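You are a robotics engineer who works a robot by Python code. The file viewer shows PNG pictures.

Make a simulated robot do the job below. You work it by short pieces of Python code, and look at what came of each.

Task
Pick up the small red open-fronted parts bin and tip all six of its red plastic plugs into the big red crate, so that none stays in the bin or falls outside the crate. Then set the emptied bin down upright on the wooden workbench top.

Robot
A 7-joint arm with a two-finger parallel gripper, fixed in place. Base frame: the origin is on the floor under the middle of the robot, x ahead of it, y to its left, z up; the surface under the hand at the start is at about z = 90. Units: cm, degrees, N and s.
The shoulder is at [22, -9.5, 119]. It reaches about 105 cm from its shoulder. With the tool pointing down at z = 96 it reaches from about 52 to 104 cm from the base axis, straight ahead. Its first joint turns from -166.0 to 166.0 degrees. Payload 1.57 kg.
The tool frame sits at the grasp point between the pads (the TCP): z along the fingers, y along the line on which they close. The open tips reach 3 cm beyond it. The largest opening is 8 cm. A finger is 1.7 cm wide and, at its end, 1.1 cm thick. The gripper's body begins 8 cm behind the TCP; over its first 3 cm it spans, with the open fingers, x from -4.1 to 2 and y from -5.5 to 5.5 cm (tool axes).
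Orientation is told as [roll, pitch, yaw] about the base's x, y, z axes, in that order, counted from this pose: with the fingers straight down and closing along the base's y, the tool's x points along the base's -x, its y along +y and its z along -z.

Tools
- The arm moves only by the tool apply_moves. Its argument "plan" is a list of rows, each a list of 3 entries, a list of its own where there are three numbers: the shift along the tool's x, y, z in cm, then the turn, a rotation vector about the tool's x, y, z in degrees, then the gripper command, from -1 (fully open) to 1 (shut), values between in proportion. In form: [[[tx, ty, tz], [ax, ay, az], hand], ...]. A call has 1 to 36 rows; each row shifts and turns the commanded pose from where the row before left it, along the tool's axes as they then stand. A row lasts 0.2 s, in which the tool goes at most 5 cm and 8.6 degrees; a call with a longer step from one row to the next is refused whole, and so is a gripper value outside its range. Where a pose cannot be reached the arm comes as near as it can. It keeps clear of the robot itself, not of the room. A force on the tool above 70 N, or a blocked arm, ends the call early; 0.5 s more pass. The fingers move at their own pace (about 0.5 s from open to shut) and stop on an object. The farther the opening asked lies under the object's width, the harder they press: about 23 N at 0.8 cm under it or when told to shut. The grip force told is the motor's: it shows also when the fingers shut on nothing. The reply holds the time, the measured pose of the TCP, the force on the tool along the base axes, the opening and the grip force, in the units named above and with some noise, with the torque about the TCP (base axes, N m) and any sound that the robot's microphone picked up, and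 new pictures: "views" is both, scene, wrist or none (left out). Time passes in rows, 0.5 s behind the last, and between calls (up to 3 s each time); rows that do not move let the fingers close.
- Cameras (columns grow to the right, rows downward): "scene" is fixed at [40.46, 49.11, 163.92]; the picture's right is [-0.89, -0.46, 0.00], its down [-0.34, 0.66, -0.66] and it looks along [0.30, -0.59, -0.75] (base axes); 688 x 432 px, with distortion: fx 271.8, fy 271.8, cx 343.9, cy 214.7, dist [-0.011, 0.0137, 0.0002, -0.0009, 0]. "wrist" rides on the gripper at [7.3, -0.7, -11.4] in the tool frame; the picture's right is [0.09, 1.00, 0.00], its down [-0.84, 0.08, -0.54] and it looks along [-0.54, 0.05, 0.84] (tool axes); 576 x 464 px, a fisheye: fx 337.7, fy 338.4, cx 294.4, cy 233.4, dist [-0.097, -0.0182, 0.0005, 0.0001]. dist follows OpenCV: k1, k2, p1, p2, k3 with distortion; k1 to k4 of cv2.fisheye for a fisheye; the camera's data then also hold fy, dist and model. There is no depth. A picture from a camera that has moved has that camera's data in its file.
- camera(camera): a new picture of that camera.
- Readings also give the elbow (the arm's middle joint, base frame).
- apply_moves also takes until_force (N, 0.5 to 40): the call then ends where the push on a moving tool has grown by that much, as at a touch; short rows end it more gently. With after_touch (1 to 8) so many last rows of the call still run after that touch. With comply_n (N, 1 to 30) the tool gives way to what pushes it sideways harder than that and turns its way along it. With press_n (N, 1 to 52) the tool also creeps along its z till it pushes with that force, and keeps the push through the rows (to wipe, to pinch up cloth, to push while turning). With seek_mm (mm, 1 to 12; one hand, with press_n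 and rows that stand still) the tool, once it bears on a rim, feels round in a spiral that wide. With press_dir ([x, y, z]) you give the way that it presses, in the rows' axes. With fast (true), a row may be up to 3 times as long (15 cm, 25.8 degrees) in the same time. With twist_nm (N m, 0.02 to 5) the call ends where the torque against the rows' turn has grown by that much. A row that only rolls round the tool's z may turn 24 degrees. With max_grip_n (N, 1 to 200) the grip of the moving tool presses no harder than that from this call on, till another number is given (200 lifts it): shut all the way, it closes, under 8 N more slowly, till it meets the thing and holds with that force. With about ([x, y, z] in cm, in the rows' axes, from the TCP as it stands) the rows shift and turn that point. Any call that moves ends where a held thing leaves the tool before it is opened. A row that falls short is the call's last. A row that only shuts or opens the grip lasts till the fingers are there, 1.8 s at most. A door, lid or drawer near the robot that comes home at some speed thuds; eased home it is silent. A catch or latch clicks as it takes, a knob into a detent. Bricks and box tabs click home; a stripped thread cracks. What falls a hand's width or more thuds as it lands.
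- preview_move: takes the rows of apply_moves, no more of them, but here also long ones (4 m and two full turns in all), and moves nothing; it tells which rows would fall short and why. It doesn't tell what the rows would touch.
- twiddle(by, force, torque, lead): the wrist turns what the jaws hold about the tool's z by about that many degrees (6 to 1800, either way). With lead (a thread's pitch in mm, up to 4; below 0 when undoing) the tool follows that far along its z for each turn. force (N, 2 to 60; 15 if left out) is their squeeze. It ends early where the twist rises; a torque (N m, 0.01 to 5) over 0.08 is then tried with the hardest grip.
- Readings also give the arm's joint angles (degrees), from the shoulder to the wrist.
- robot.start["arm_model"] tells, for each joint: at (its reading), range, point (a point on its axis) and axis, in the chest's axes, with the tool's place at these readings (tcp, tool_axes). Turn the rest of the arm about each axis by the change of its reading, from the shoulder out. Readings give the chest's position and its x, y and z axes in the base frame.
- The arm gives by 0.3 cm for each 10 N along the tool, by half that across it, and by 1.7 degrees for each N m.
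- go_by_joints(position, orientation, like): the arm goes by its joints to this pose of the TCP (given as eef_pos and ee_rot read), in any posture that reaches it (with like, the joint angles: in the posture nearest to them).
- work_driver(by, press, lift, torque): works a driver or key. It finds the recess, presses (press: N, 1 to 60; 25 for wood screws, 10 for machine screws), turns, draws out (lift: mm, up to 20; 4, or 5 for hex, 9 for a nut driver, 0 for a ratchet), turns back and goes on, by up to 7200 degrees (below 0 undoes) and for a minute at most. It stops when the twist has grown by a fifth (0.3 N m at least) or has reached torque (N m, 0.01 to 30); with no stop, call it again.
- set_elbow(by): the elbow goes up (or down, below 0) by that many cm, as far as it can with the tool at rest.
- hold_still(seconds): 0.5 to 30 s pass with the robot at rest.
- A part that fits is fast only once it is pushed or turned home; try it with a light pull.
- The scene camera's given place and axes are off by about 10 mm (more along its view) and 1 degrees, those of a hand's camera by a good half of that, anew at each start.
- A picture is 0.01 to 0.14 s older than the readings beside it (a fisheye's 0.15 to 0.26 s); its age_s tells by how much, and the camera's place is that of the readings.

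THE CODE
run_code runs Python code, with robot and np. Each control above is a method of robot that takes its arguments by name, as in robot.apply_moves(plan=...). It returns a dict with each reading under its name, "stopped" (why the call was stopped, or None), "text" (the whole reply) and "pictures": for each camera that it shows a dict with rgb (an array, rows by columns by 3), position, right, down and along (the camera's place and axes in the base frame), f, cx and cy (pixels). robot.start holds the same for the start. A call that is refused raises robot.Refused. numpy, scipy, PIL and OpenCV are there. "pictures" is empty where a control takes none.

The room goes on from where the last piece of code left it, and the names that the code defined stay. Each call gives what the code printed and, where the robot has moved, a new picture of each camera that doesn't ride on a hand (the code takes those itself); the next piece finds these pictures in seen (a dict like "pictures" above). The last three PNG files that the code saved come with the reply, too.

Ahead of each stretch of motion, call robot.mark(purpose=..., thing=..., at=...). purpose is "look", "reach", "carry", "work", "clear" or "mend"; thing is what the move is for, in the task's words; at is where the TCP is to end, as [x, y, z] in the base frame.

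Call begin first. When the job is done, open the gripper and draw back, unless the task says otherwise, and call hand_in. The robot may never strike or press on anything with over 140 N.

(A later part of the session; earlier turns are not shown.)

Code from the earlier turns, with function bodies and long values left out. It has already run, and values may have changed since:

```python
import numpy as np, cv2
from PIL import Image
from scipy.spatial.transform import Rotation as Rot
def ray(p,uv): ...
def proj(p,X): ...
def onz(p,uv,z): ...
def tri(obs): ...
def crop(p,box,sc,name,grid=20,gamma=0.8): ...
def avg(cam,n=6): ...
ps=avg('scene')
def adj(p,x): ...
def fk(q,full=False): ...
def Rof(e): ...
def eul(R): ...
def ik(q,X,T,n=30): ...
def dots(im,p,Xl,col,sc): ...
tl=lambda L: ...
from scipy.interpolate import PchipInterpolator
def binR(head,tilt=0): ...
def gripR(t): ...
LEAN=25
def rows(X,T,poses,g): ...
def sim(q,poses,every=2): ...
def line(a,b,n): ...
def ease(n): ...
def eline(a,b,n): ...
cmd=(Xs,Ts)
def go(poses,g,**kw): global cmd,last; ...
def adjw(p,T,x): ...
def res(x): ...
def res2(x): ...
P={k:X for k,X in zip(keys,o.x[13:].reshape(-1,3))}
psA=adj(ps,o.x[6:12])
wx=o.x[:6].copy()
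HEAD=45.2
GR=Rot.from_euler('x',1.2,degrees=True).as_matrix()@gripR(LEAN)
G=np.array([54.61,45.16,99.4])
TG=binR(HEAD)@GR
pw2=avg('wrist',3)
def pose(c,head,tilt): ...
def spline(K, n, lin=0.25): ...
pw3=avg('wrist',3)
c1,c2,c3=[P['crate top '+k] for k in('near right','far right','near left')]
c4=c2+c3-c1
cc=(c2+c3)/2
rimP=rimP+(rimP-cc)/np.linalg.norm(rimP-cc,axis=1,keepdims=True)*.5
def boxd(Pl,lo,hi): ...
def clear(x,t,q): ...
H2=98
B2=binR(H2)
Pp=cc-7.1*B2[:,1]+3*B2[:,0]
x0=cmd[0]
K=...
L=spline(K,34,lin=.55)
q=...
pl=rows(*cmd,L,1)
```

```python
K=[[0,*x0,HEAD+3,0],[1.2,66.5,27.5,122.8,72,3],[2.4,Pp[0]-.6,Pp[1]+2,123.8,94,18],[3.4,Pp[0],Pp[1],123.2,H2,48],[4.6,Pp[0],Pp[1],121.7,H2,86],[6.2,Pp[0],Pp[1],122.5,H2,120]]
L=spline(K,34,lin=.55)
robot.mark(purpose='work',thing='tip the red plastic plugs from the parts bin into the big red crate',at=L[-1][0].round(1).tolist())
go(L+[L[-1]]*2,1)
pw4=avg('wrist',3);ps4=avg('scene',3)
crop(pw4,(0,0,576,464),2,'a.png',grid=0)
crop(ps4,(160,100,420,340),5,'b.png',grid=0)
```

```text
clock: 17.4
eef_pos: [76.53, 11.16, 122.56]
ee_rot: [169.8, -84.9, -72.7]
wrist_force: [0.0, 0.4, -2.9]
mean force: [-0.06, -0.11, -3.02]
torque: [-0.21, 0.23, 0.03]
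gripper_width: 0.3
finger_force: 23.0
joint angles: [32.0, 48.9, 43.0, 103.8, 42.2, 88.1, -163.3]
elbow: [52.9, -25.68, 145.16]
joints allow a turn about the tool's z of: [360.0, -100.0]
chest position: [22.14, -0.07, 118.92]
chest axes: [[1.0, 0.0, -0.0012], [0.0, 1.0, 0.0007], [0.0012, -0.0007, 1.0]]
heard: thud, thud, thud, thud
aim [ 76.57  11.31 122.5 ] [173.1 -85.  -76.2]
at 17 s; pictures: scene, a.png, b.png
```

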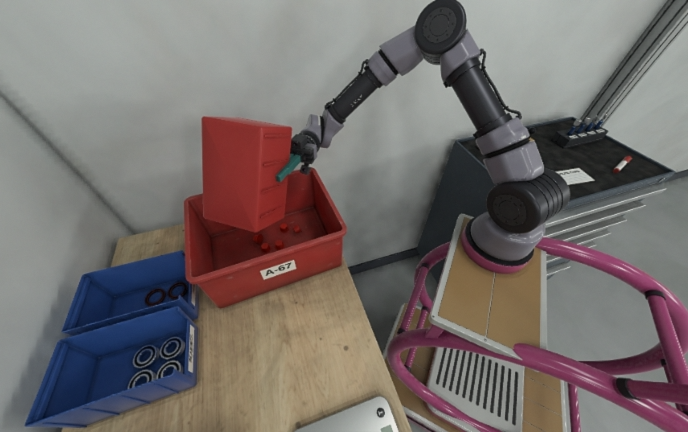

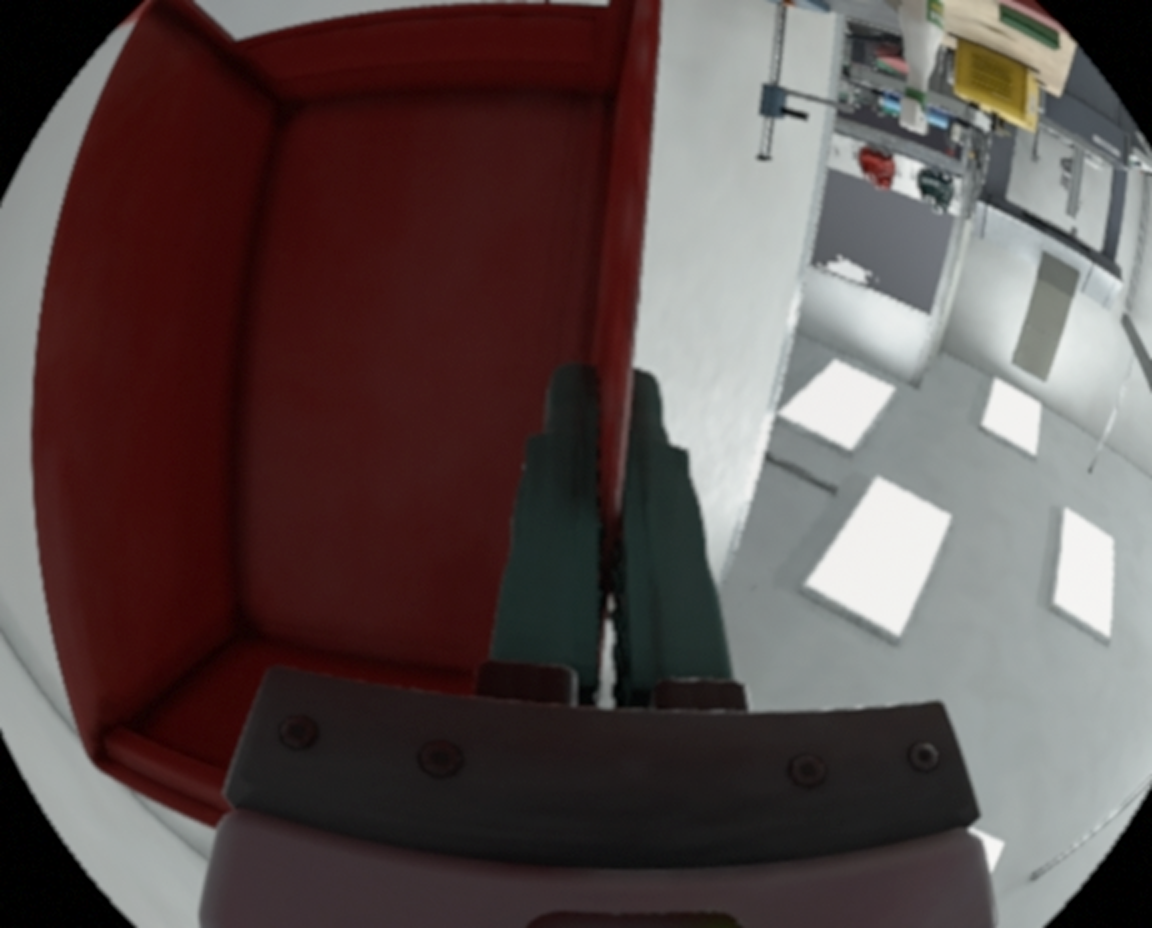

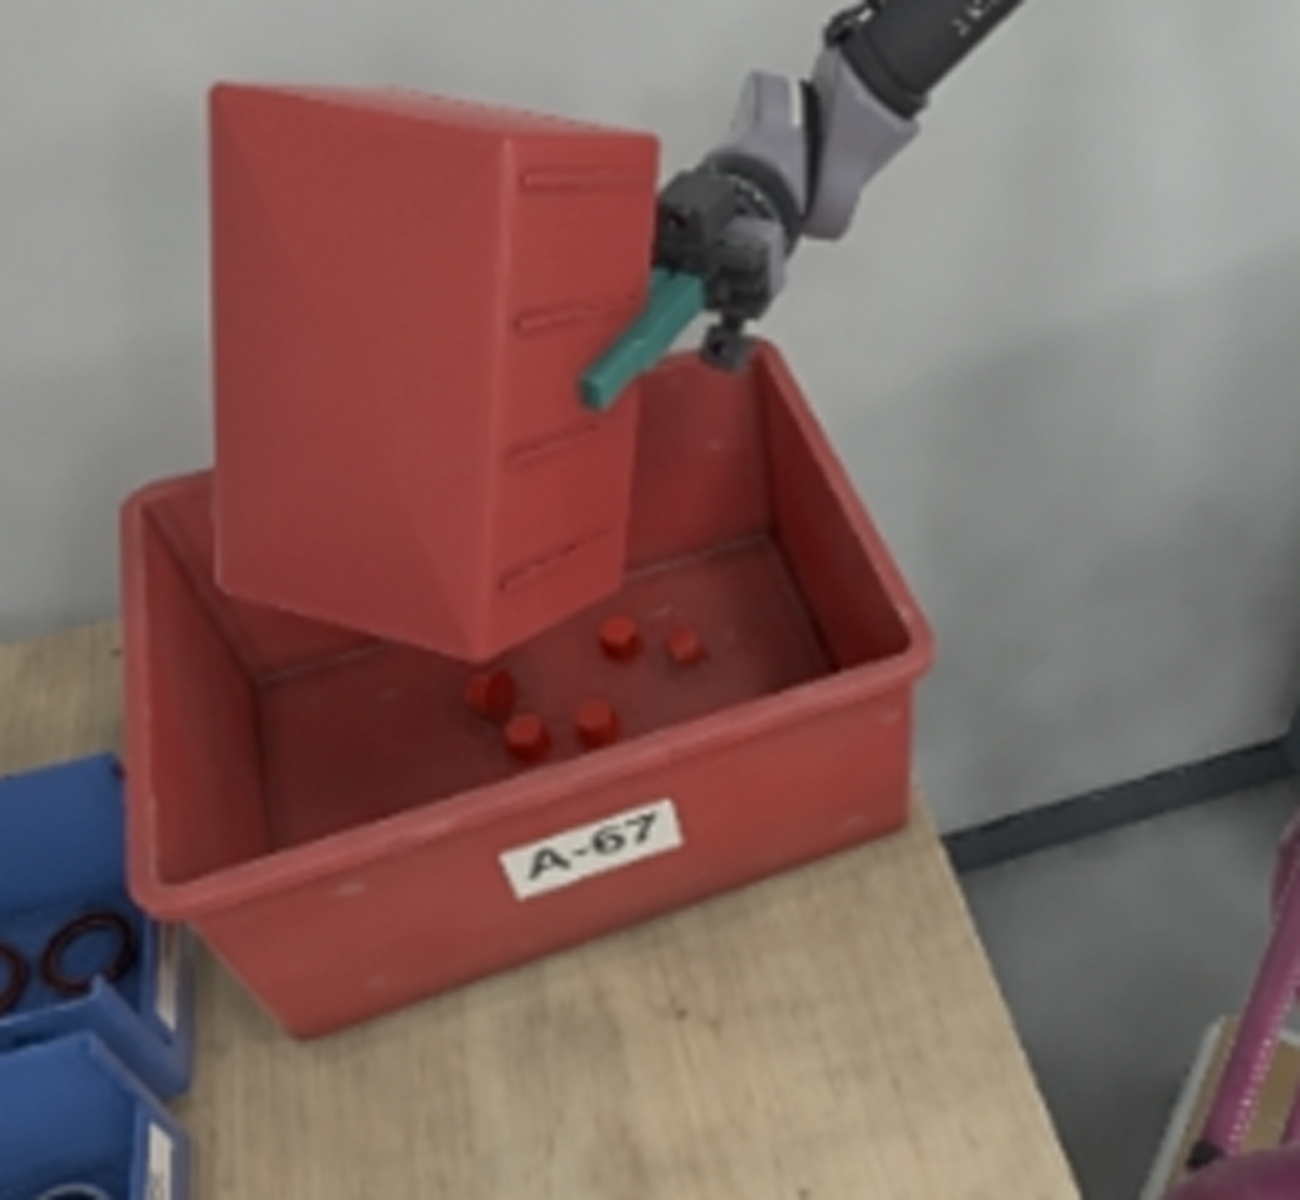

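```python
ps4=avg('scene',10);pw4=avg('wrist',6)
crop(ps4,(225,205,325,275),14,'b.png',grid=0,gamma=.7)
crop(pw4,(60,0,350,90),5,'a.png',grid=0,gamma=.5)
```

```text
at 17 s; pictures: b.png, a.png
```

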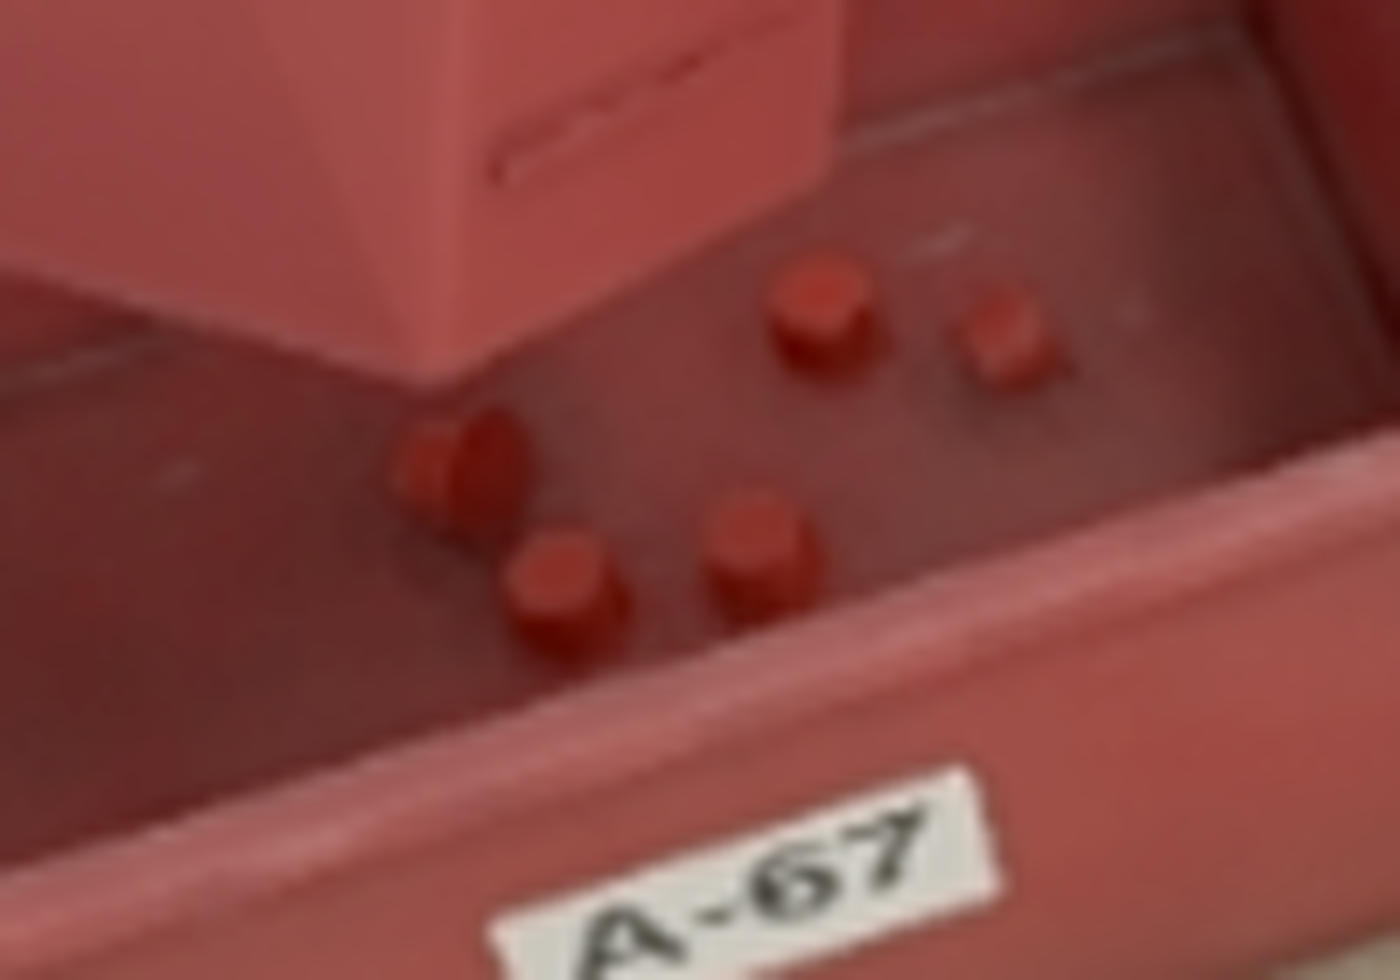

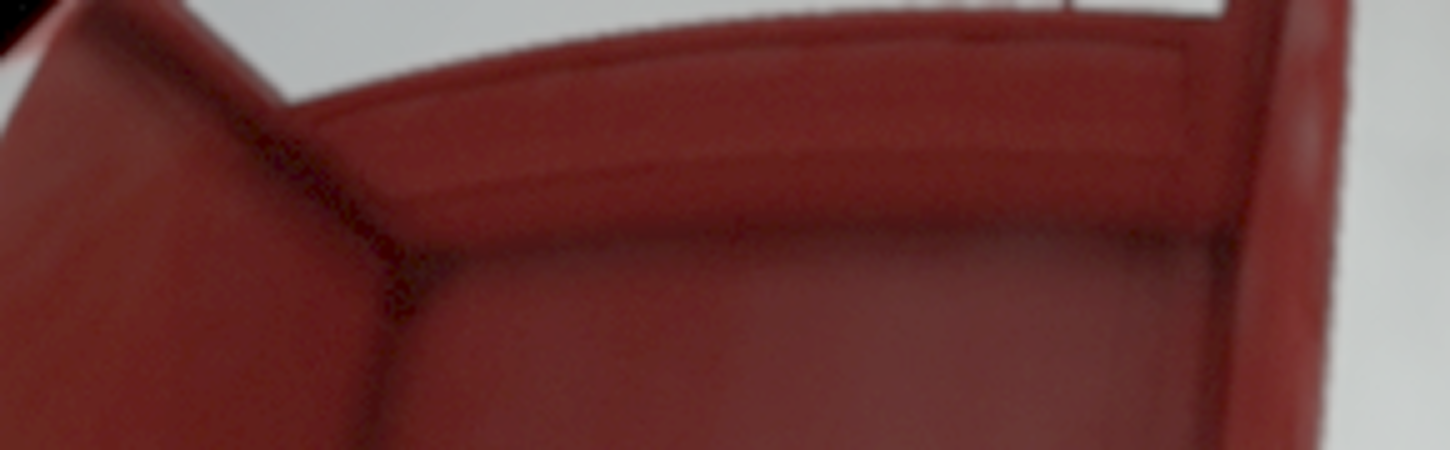

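```python
for uv in[(258,239),(265.5,248),(279.5,245),(284,228),(297,229.5)]:print(onz(psA,uv,91).round(1))
x0=cmd[0]
K=[[0,*x0,H2,120],[1,x0[0],x0[1],122.3,H2-3,84],[2,x0[0]+.2,x0[1]+.2,123.4,84,44],[3,x0[0]+.2,x0[1]+1,123,62,8]]
L=spline(K,21,lin=.55)
q=np.array(last['joint angles']);cl=[]
for i,(x,t) in enumerate(L):
    q,e=ik(q,x,t);cl.append(min(clear(x,t,q).values()))
    if i%4==0:print(q.round(),round(e,2))
pl=rows(*cmd,L,1);mr=max(np.linalg.norm(r[1]) for r in pl);print(np.round(cl,1),mr)
pv=robot.preview_move(plan=pl)['text'];print(pv)
if min(cl)>2.5 and mr<8.6 and 'every row' in pv:
    robot.mark(purpose='carry',thing='emptied small red parts bin',at=[54.6,45.2,99.4])
    go(L,1)
    pw5=avg('wrist',4)
    crop(pw5,(0,0,576,464),2,'a.png',grid=0,gamma=.7)
```

```text
[89.5 14.9 91. ]
[85.1 16.6 91. ]
[81.8 13.6 91. ]
[84.6  7.2 91. ]
[80.3  5.7 91. ]
[  31.   48.   42.  104.   42.   87. -162.] 0.0
[  27.   38.   36.  103.   38.   79. -152.] 0.0
[  17.   27.   27.  102.   27.   68. -131.] 0.0
[ -2.  21.  14.  97.  -0.  65. -95.] 0.0
[-18.  25.   5.  88. -28.  80. -70.] 0.0
[-26.  32.   0.  79. -42. 100. -64.] 0.0
[3.8 4.7 5.6 5.8 5.1 4.8 4.5 4.1 4.3 4.6 4.4 3.9 3.1 2.2 1.8 2.  2.6 3.2
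 3.8 4.3 4.8] 7.6510448649852485
every row is in reach
at 17 s; pictures: scene
```

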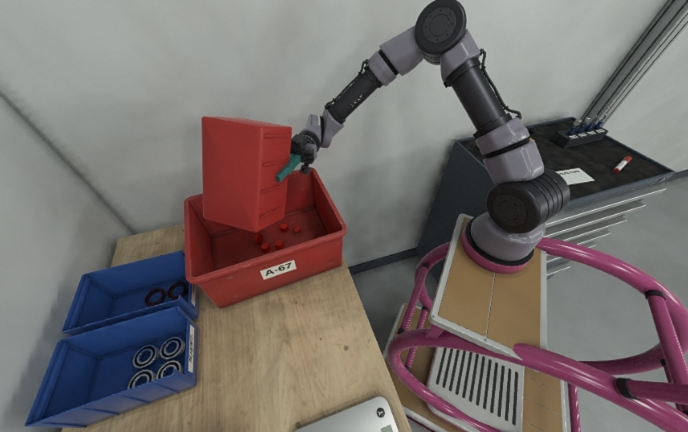

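```python
K=[[0,*x0,H2,120],[1,x0[0],x0[1],123.3,H2-3,84],[2,x0[0]+.2,x0[1]+.2,125,84,44],[3,x0[0]+.2,x0[1]+1,125,62,8]]
L=spline(K,21,lin=.55)
q=np.array(last['joint angles']);cl=[]
for i,(x,t) in enumerate(L):
    q,e=ik(q,x,t);cl.append(min(clear(x,t,q).values()))
pl=rows(*cmd,L,1);mr=max(np.linalg.norm(r[1]) for r in pl);print(np.round(cl,1),mr)
pv=robot.preview_move(plan=pl)['text'];print(pv)
if min(cl)>2.5 and mr<8.6 and 'every row' in pv:
    robot.mark(purpose='carry',thing='emptied small red parts bin',at=[54.6,45.2,99.4])
    go(L,1)
    pw5=avg('wrist',4)
    crop(pw5,(0,0,576,464),2,'a.png',grid=0,gamma=.7)
```

```text
[3.9 4.9 5.9 6.2 5.6 5.3 5.1 5.  5.4 5.7 5.5 4.9 3.9 3.3 3.2 3.6 4.3 4.9
 5.6 6.2 6.8] 7.6510448649852485
every row is in reach
clock: 22.2
eef_pos: [76.66, 12.33, 124.98]
ee_rot: [-1.0, 16.5, 61.8]
wrist_force: [0.2, -0.4, -3.8]
torque: [0.1, 0.26, -0.03]
gripper_width: 0.3
finger_force: 22.4
joint angles: [-23.4, 30.5, 3.7, 77.0, -44.5, 103.6, -65.2]
elbow: [45.37, 0.92, 154.72]
joints allow a turn about the tool's z of: [330.0, -110.0]
chest position: [22.08, -0.01, 118.92]
chest axes: [[1.0, 0.0001, -0.0011], [-0.0001, 1.0, 0.0], [0.0011, 0.0, 1.0]]
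aim [ 76.77  12.31 125.  ] [-1.2 17.  61.5]
at 22 s; pictures: scene, a.png
```

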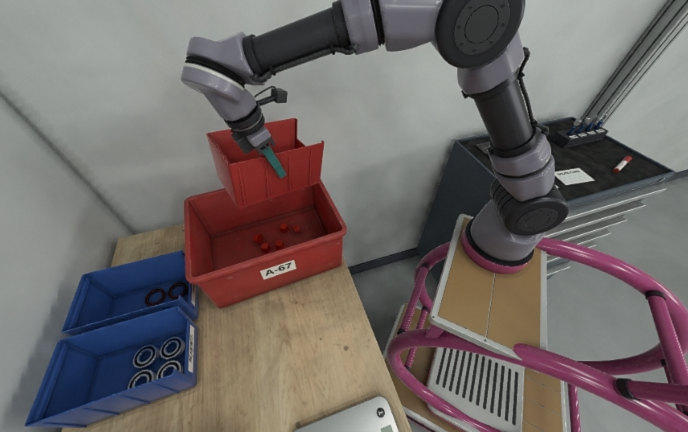

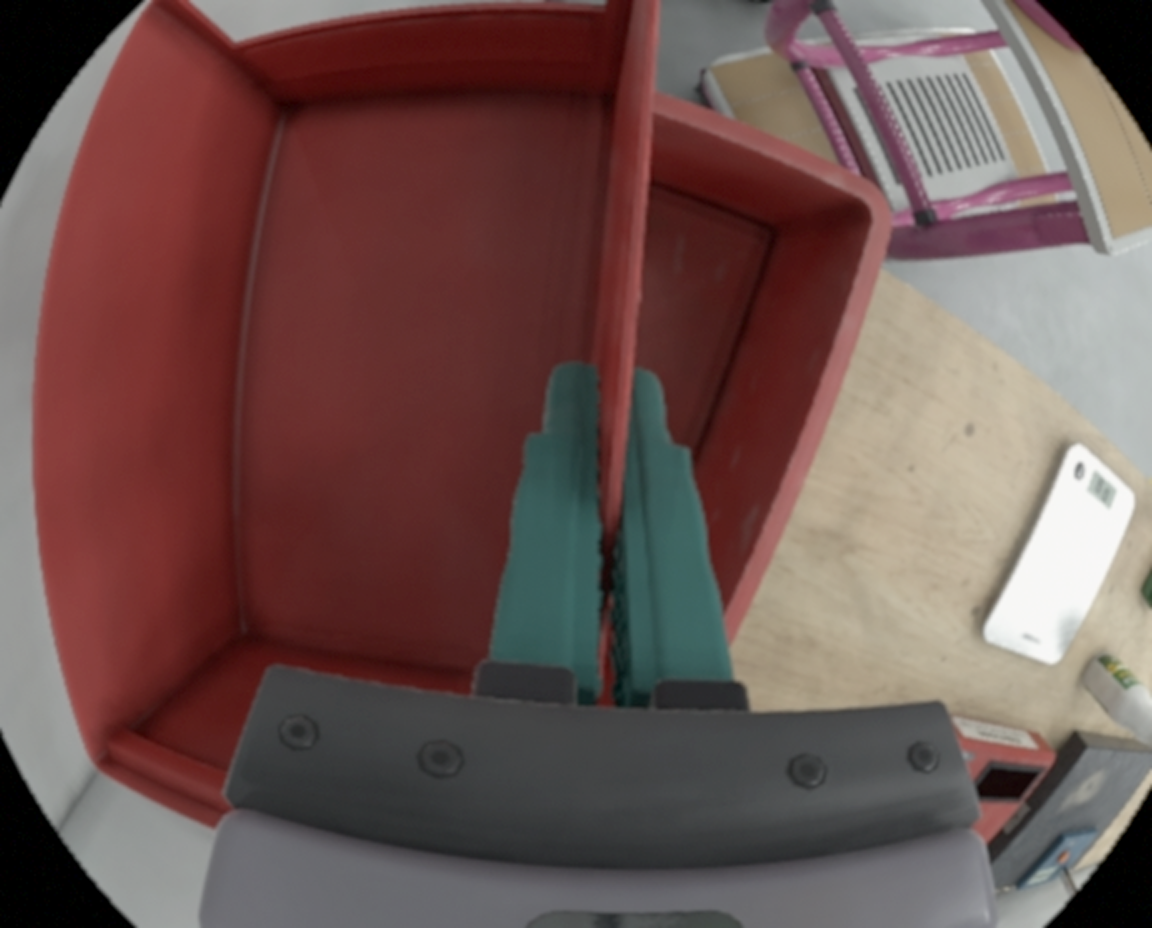

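```python
ps5=avg('scene',10)
crop(ps5,(195,195,345,280),10,'b.png',grid=0,gamma=.7)
pw5=avg('wrist',8)
crop(pw5,(290,60,450,360),4,'a.png',grid=0,gamma=.55)
T5=Rof(last['ee_rot']);pw5A=adjw(pw5,T5,wx)
print('scene sight limit',[onz(psA,uv,91).round(1) for uv in[(215,270),(250,258),(290,246),(325,234)]])
print('wrist sight limit',[onz(pw5A,uv,91).round(1) for uv in[(326,93),(320,180),(335,215),(348,230),(385,117)]])
print(robot.hold_still(seconds=.5)['text'] if False else '')
```

```text
scene sight limit [array([93.7, 29.9, 91. ]), array([87.1, 21.8, 91. ]), array([78.5, 12.4, 91. ]), array([70.9,  3.1, 91. ])]
wrist sight limit [array([68.3,  3.9, 91. ]), array([74. , 15.3, 91. ]), array([73.9, 20.9, 91. ]), array([72.9, 23.8, 91. ]), array([61.5, 10.1, 91. ])]
at 22 s; pictures: b.png, a.png
```

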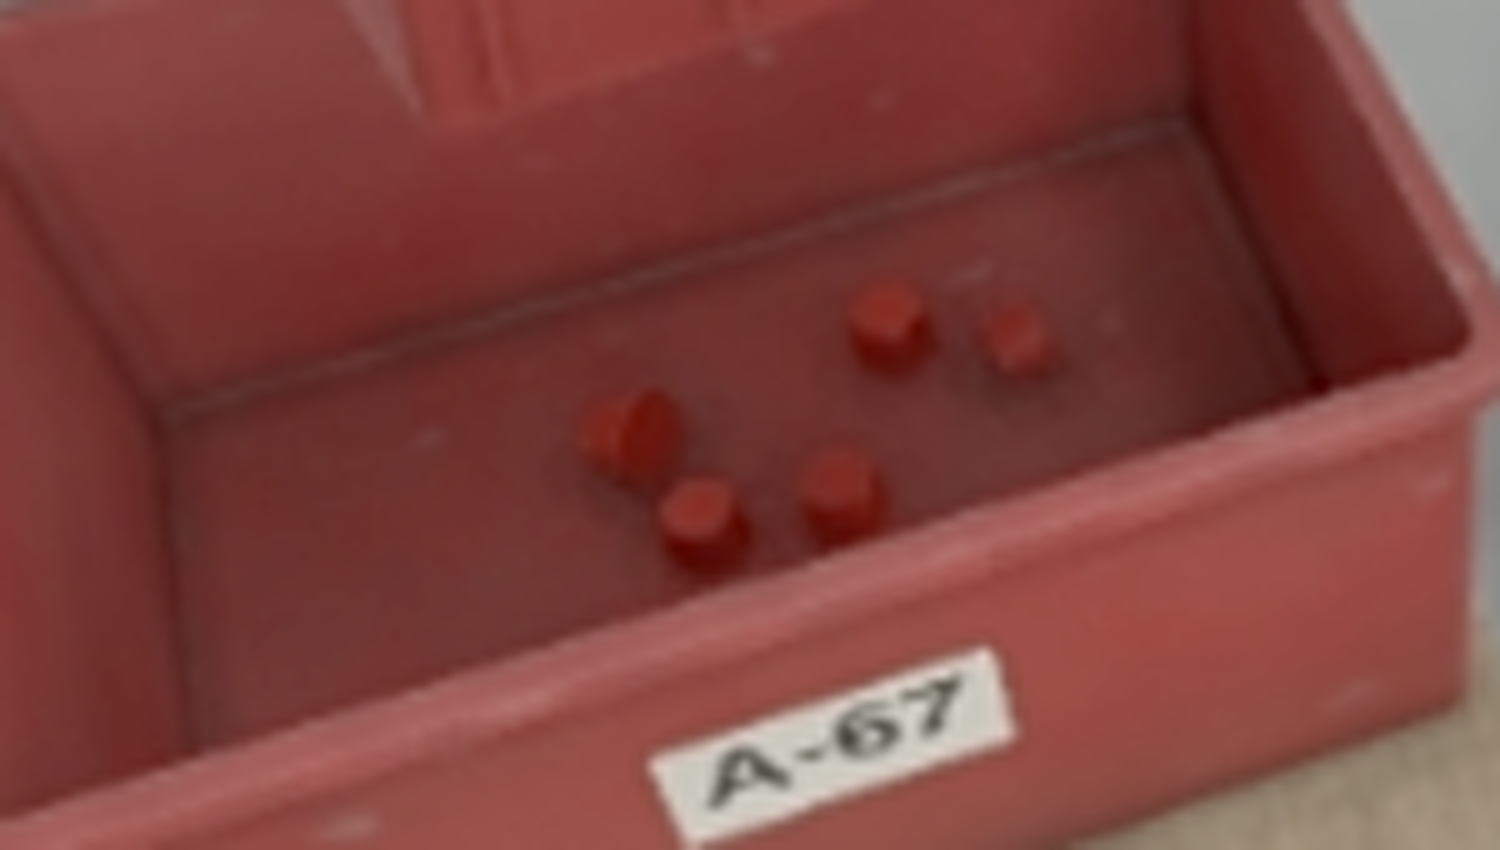

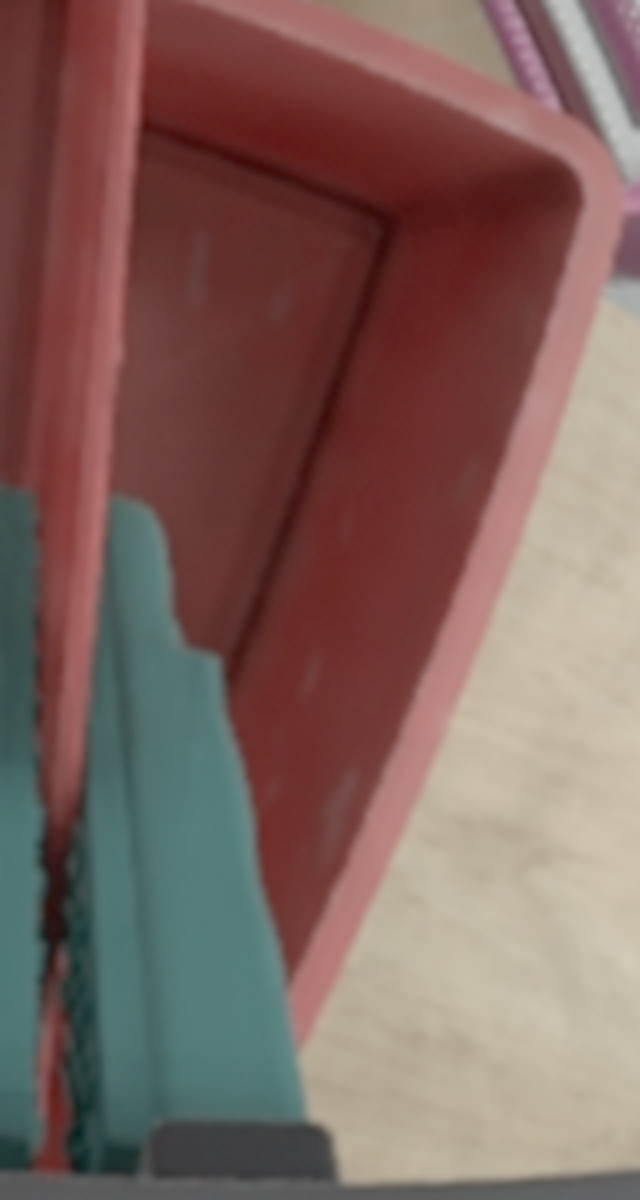

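```python
def cr(p,b,sc): 
    return cv2.resize((255*(p['rgb'][b[1]:b[3],b[0]:b[2]]/255.)**.6).astype(np.uint8),None,fx=sc,fy=sc,interpolation=cv2.INTER_CUBIC)
b=(300,215,345,250)
Image.fromarray(np.hstack([cr(ps,b,14),cr(ps4,b,14),cr(ps5,b,14)])).save('a.png')
print(ps['rgb'][231:236,324:331,0],ps5['rgb'][231:236,324:331,0],ps['rgb'][231:236,324:331,1],ps5['rgb'][231:236,324:331,1],sep='\n')
```

```text
[[ 47  40  40  49  57  59  59]
 [ 48  42  38  45  55  57  58]
 [ 49  46  39  40  58  65  74]
 [ 50  53  54  62  94 109 115]
 [ 72  88 105 118 120 120 122]]
[[ 40  34  35  44  51  54  54]
 [ 42  37  34  41  49  52  54]
 [ 43  39  35  37  55  62  73]
 [ 45  48  51  64  99 115 121]
 [ 69  87 108 124 128 130 132]]
[[15  8  4 10 13 13 12]
 [16  9  4  7 12 11 10]
 [15 12  4  2 14 17 23]
 [13 14 13 18 46 56 59]
 [25 39 54 65 64 61 61]]
[[ 9  4  3  7 10 10  9]
 [10  6  2  4  8  7  7]
 [ 9  6  0  0 11 14 22]
 [ 7  9 10 18 48 60 63]
 [22 37 54 67 67 66 67]]
at 22 s; pictures: a.png
```

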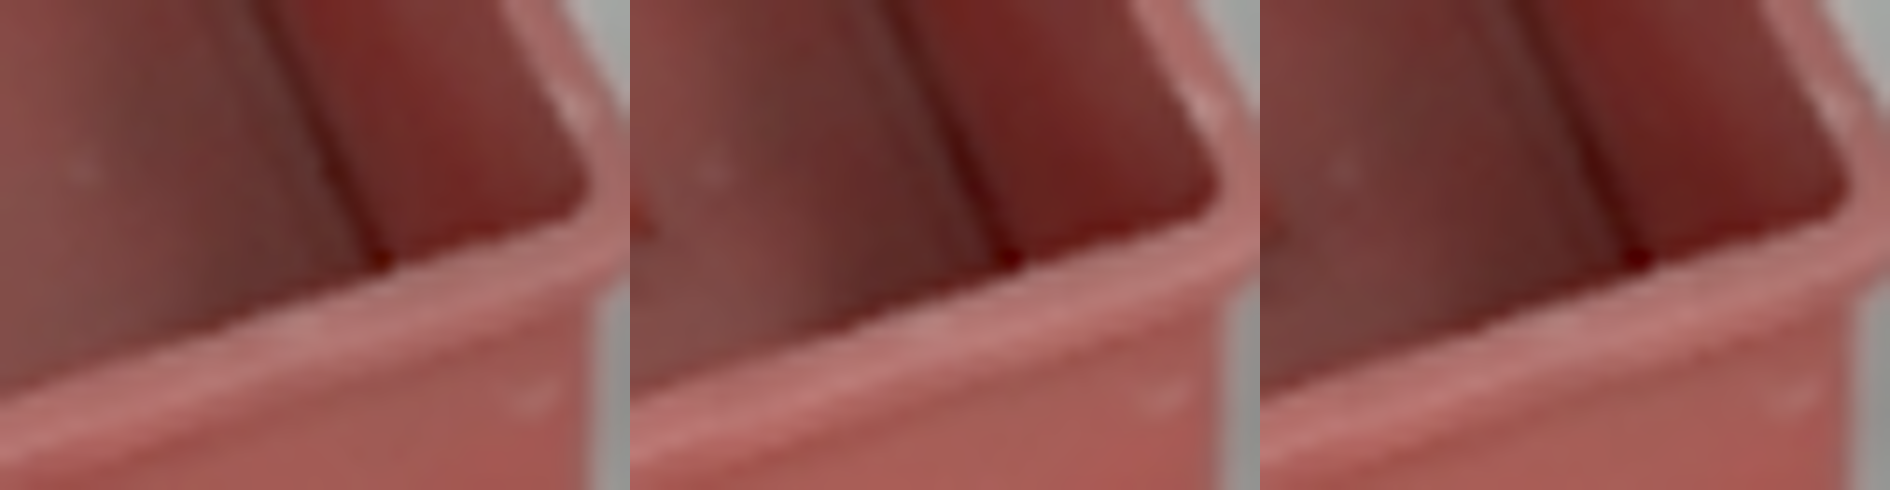

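```python
x0=cmd[0]
K=[[0,*x0,62,8],[1,65.5,30,123.5,52,2],[1.7,57,42.3,119,46.5,0],[2.3,54.7,45.05,110,HEAD,0],[3.1,G[0],G[1],100.5,HEAD,0]]
L=spline(K,21,lin=.3)
q=np.array(last['joint angles']);cl=[]
for i,(x,t) in enumerate(L):
    q,e=ik(q,x,t);cl.append(min(clear(x,t,q).values()))
pl=rows(*cmd,L,1);ms=max(np.linalg.norm(r[0]) for r in pl);print(np.round(cl,1),ms)
pv=robot.preview_move(plan=pl)['text'];print(pv)
if min(cl)>2.5 and ms<5 and 'every row' in pv:
    robot.mark(purpose='carry',thing='emptied small red parts bin',at=[54.6,45.2,99.4])
    go(L,1)
    if last['stopped'] is None:
        go([pose([G[0],G[1],z],HEAD,0) for z in(100.2,99.9,99.7,99.5,99.35,99.2,99.1)],1,until_force=3)
    pw6=avg('wrist',3)
    crop(pw6,(0,0,576,464),2,'a.png',grid=0)
```

```text
[ 6.9  7.3  7.5  7.7  7.1  6.9  6.7  6.4  5.7  6.8  8.8 10.1 11.4 12.1
 12.2 12.2 12.2 12.3 12.4 12.6 12.8] 5.15320094358476
every row is in reach
at 22 s; pictures: scene
```

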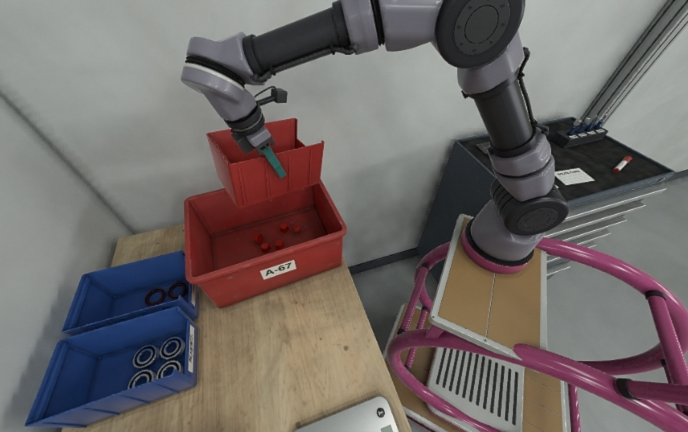

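```python
L=spline(K,24,lin=.3)
pl=rows(*cmd,L,1);ms=max(np.linalg.norm(r[0]) for r in pl);print(ms)
robot.mark(purpose='carry',thing='emptied small red parts bin',at=[54.6,45.2,99.4])
go(L,1)
if last['stopped'] is None:
    go([pose([G[0],G[1],z],HEAD,0) for z in(100.2,99.9,99.7,99.5,99.35,99.2,99.1)],1,until_force=3)
pw6=avg('wrist',3)
crop(pw6,(0,0,576,464),2,'a.png',grid=0)
```

```text
4.590434981436757
clock: 28.2
eef_pos: [54.53, 45.07, 100.59]
ee_rot: [-1.2, 25.2, 44.8]
wrist_force: [-0.2, 1.0, -3.6]
torque: [0.18, 0.11, 0.05]
gripper_width: 0.3
finger_force: 23.1
joint angles: [-53.6, 57.1, 8.0, 67.3, -31.0, 96.7, -14.4]
elbow: [44.46, 21.7, 139.13]
joints allow a turn about the tool's z of: [270.0, -170.0]
chest position: [22.13, 0.07, 118.91]
chest axes: [[1.0, 0.0, -0.001], [0.0, 1.0, -0.0009], [0.001, 0.0009, 1.0]]
aim [ 54.61  45.16 100.5 ] [-1.3 25.  44.6]
clock: 30.5
eef_pos: [54.59, 45.26, 99.26]
ee_rot: [-1.6, 24.8, 44.7]
wrist_force: [0.2, 0.4, -2.7]
torque: [0.25, 0.13, 0.02]
gripper_width: 0.3
finger_force: 23.1
joint angles: [-53.8, 58.1, 7.8, 67.3, -30.7, 95.0, -13.4]
elbow: [44.6, 22.44, 138.41]
joints allow a turn about the tool's z of: [270.0, -170.0]
chest position: [22.13, 0.07, 118.91]
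chest axes: [[1.0, 0.0, -0.001], [0.0, 1.0, -0.0008], [0.001, 0.0008, 1.0]]
stopped in row 7: the force on the tool changed by as much as was asked; the commanded pose now lies on the row's line, as far along as the tool got
aim [54.61 45.16 99.1 ] [-1.3 25.  44.6]
at 30 s; pictures: scene, a.png
```

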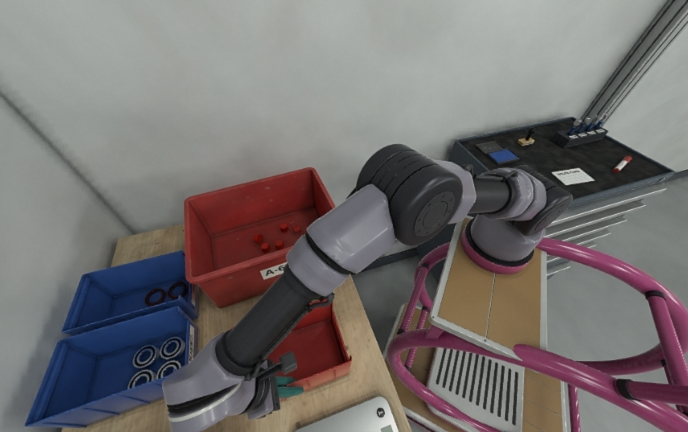

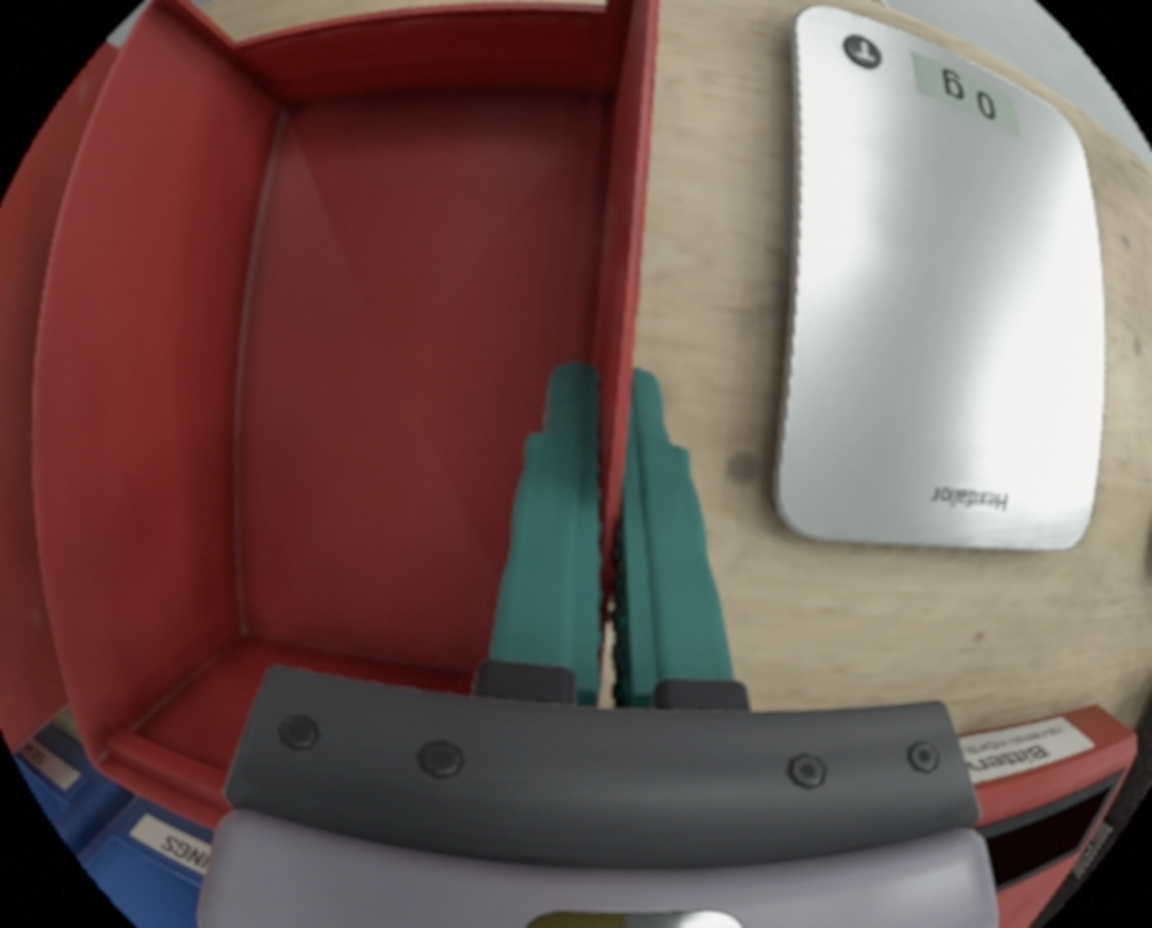

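```python
cmd=pose([G[0],G[1],99.22],HEAD,0);x0,t0=cmd
up=x0-t0[:,2]*12
robot.mark(purpose='clear',thing='small red parts bin',at=up.round(1).tolist())
go([cmd]*4+eline(cmd,(up,t0),5),[.4,0,-.2,-.3,-.4,-.6,-.8,-1,-1])
K=[[0,*up,HEAD,0],[1,62.5,42.5,120,HEAD,4],[2.3,73,23.5,128,48,12]]
L=spline(K,12,lin=.4)
print(max(np.linalg.norm(r[0]) for r in rows(*cmd,L,-1)))
robot.mark(purpose='look',thing='red plastic plugs in the big red crate',at=[73,23.5,128])
go(L,-1)
pw7=avg('wrist',5)
crop(pw7,(0,0,576,464),2,'a.png',grid=0,gamma=.7)
```

```text
clock: 33.2
eef_pos: [57.82, 48.82, 109.93]
ee_rot: [-1.3, 25.2, 44.7]
wrist_force: [-0.2, -0.4, -0.5]
torque: [-0.03, 0.0, 0.01]
gripper_width: 7.99
finger_force: 0.0
joint angles: [-55.1, 60.0, 5.6, 46.1, -42.4, 122.4, -28.4]
elbow: [44.56, 23.26, 137.3]
joints allow a turn about the tool's z of: [260.0, -150.0]
chest position: [22.12, 0.07, 118.91]
chest axes: [[1.0, 0.0, -0.0009], [0.0, 1.0, -0.0008], [0.0009, 0.0008, 1.0]]
aim [ 58.02  48.92 110.09] [-1.3 25.  44.6]
4.18531156282826
clock: 36.1
eef_pos: [72.93, 23.29, 128.05]
ee_rot: [-1.0, 13.2, 47.4]
wrist_force: [-0.3, 0.1, -0.9]
torque: [-0.03, -0.03, -0.03]
gripper_width: 7.99
finger_force: 0.0
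joint angles: [-32.7, 32.5, 2.9, 68.5, -41.9, 111.9, -48.3]
elbow: [44.6, 4.79, 153.42]
joints allow a turn about the tool's z of: [300.0, -130.0]
chest position: [22.1, 0.02, 118.99]
chest axes: [[1.0, 0.0, -0.001], [0.0, 1.0, -0.0002], [0.001, 0.0002, 1.0]]
aim [ 73.   23.5 128. ] [-1.2 13.  47.5]
at 36 s; pictures: scene, a.png
```

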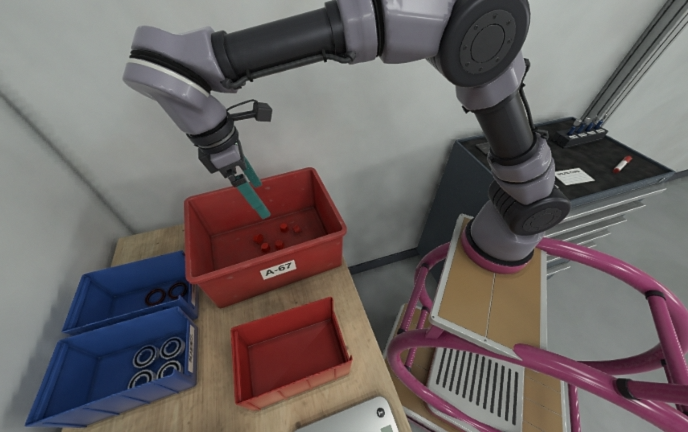

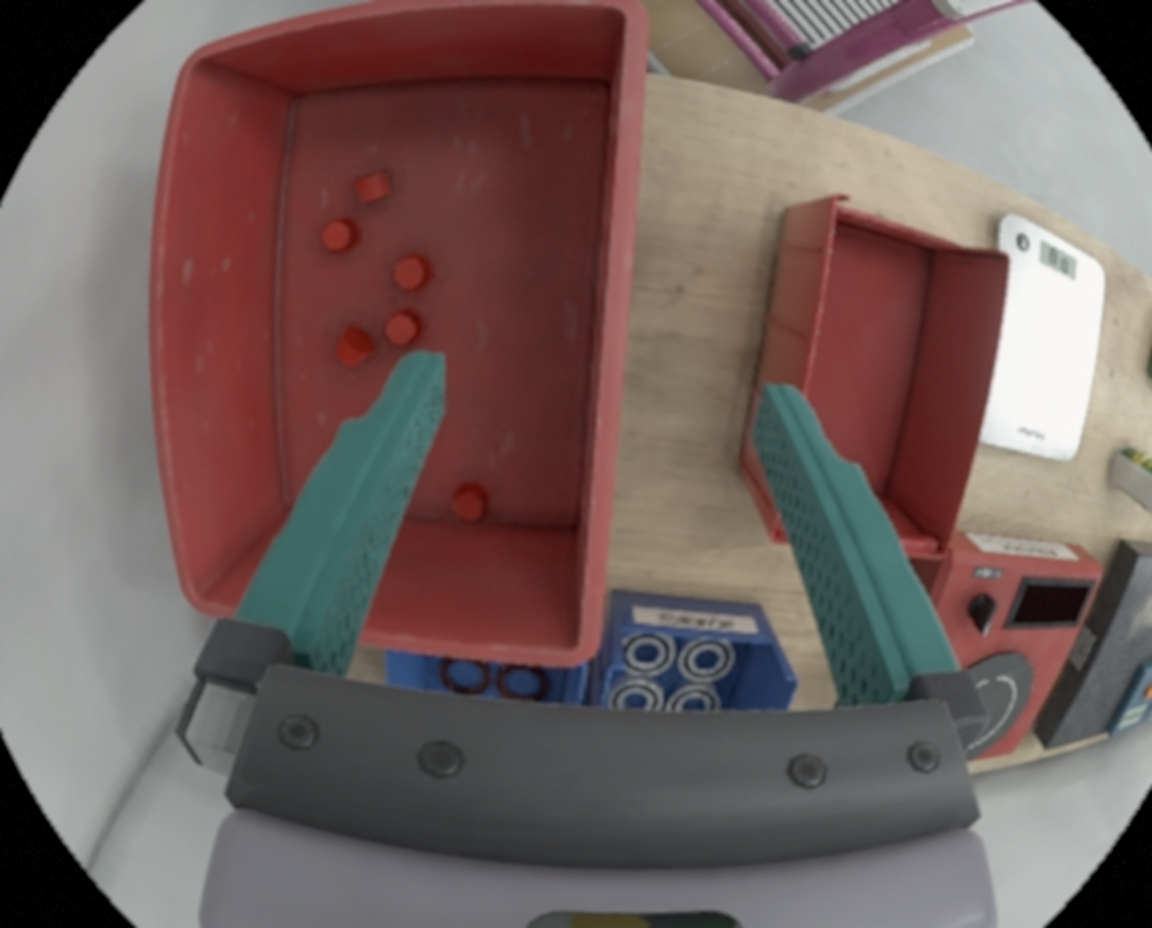

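Request:
hand_in()

```text
Handed in.
```

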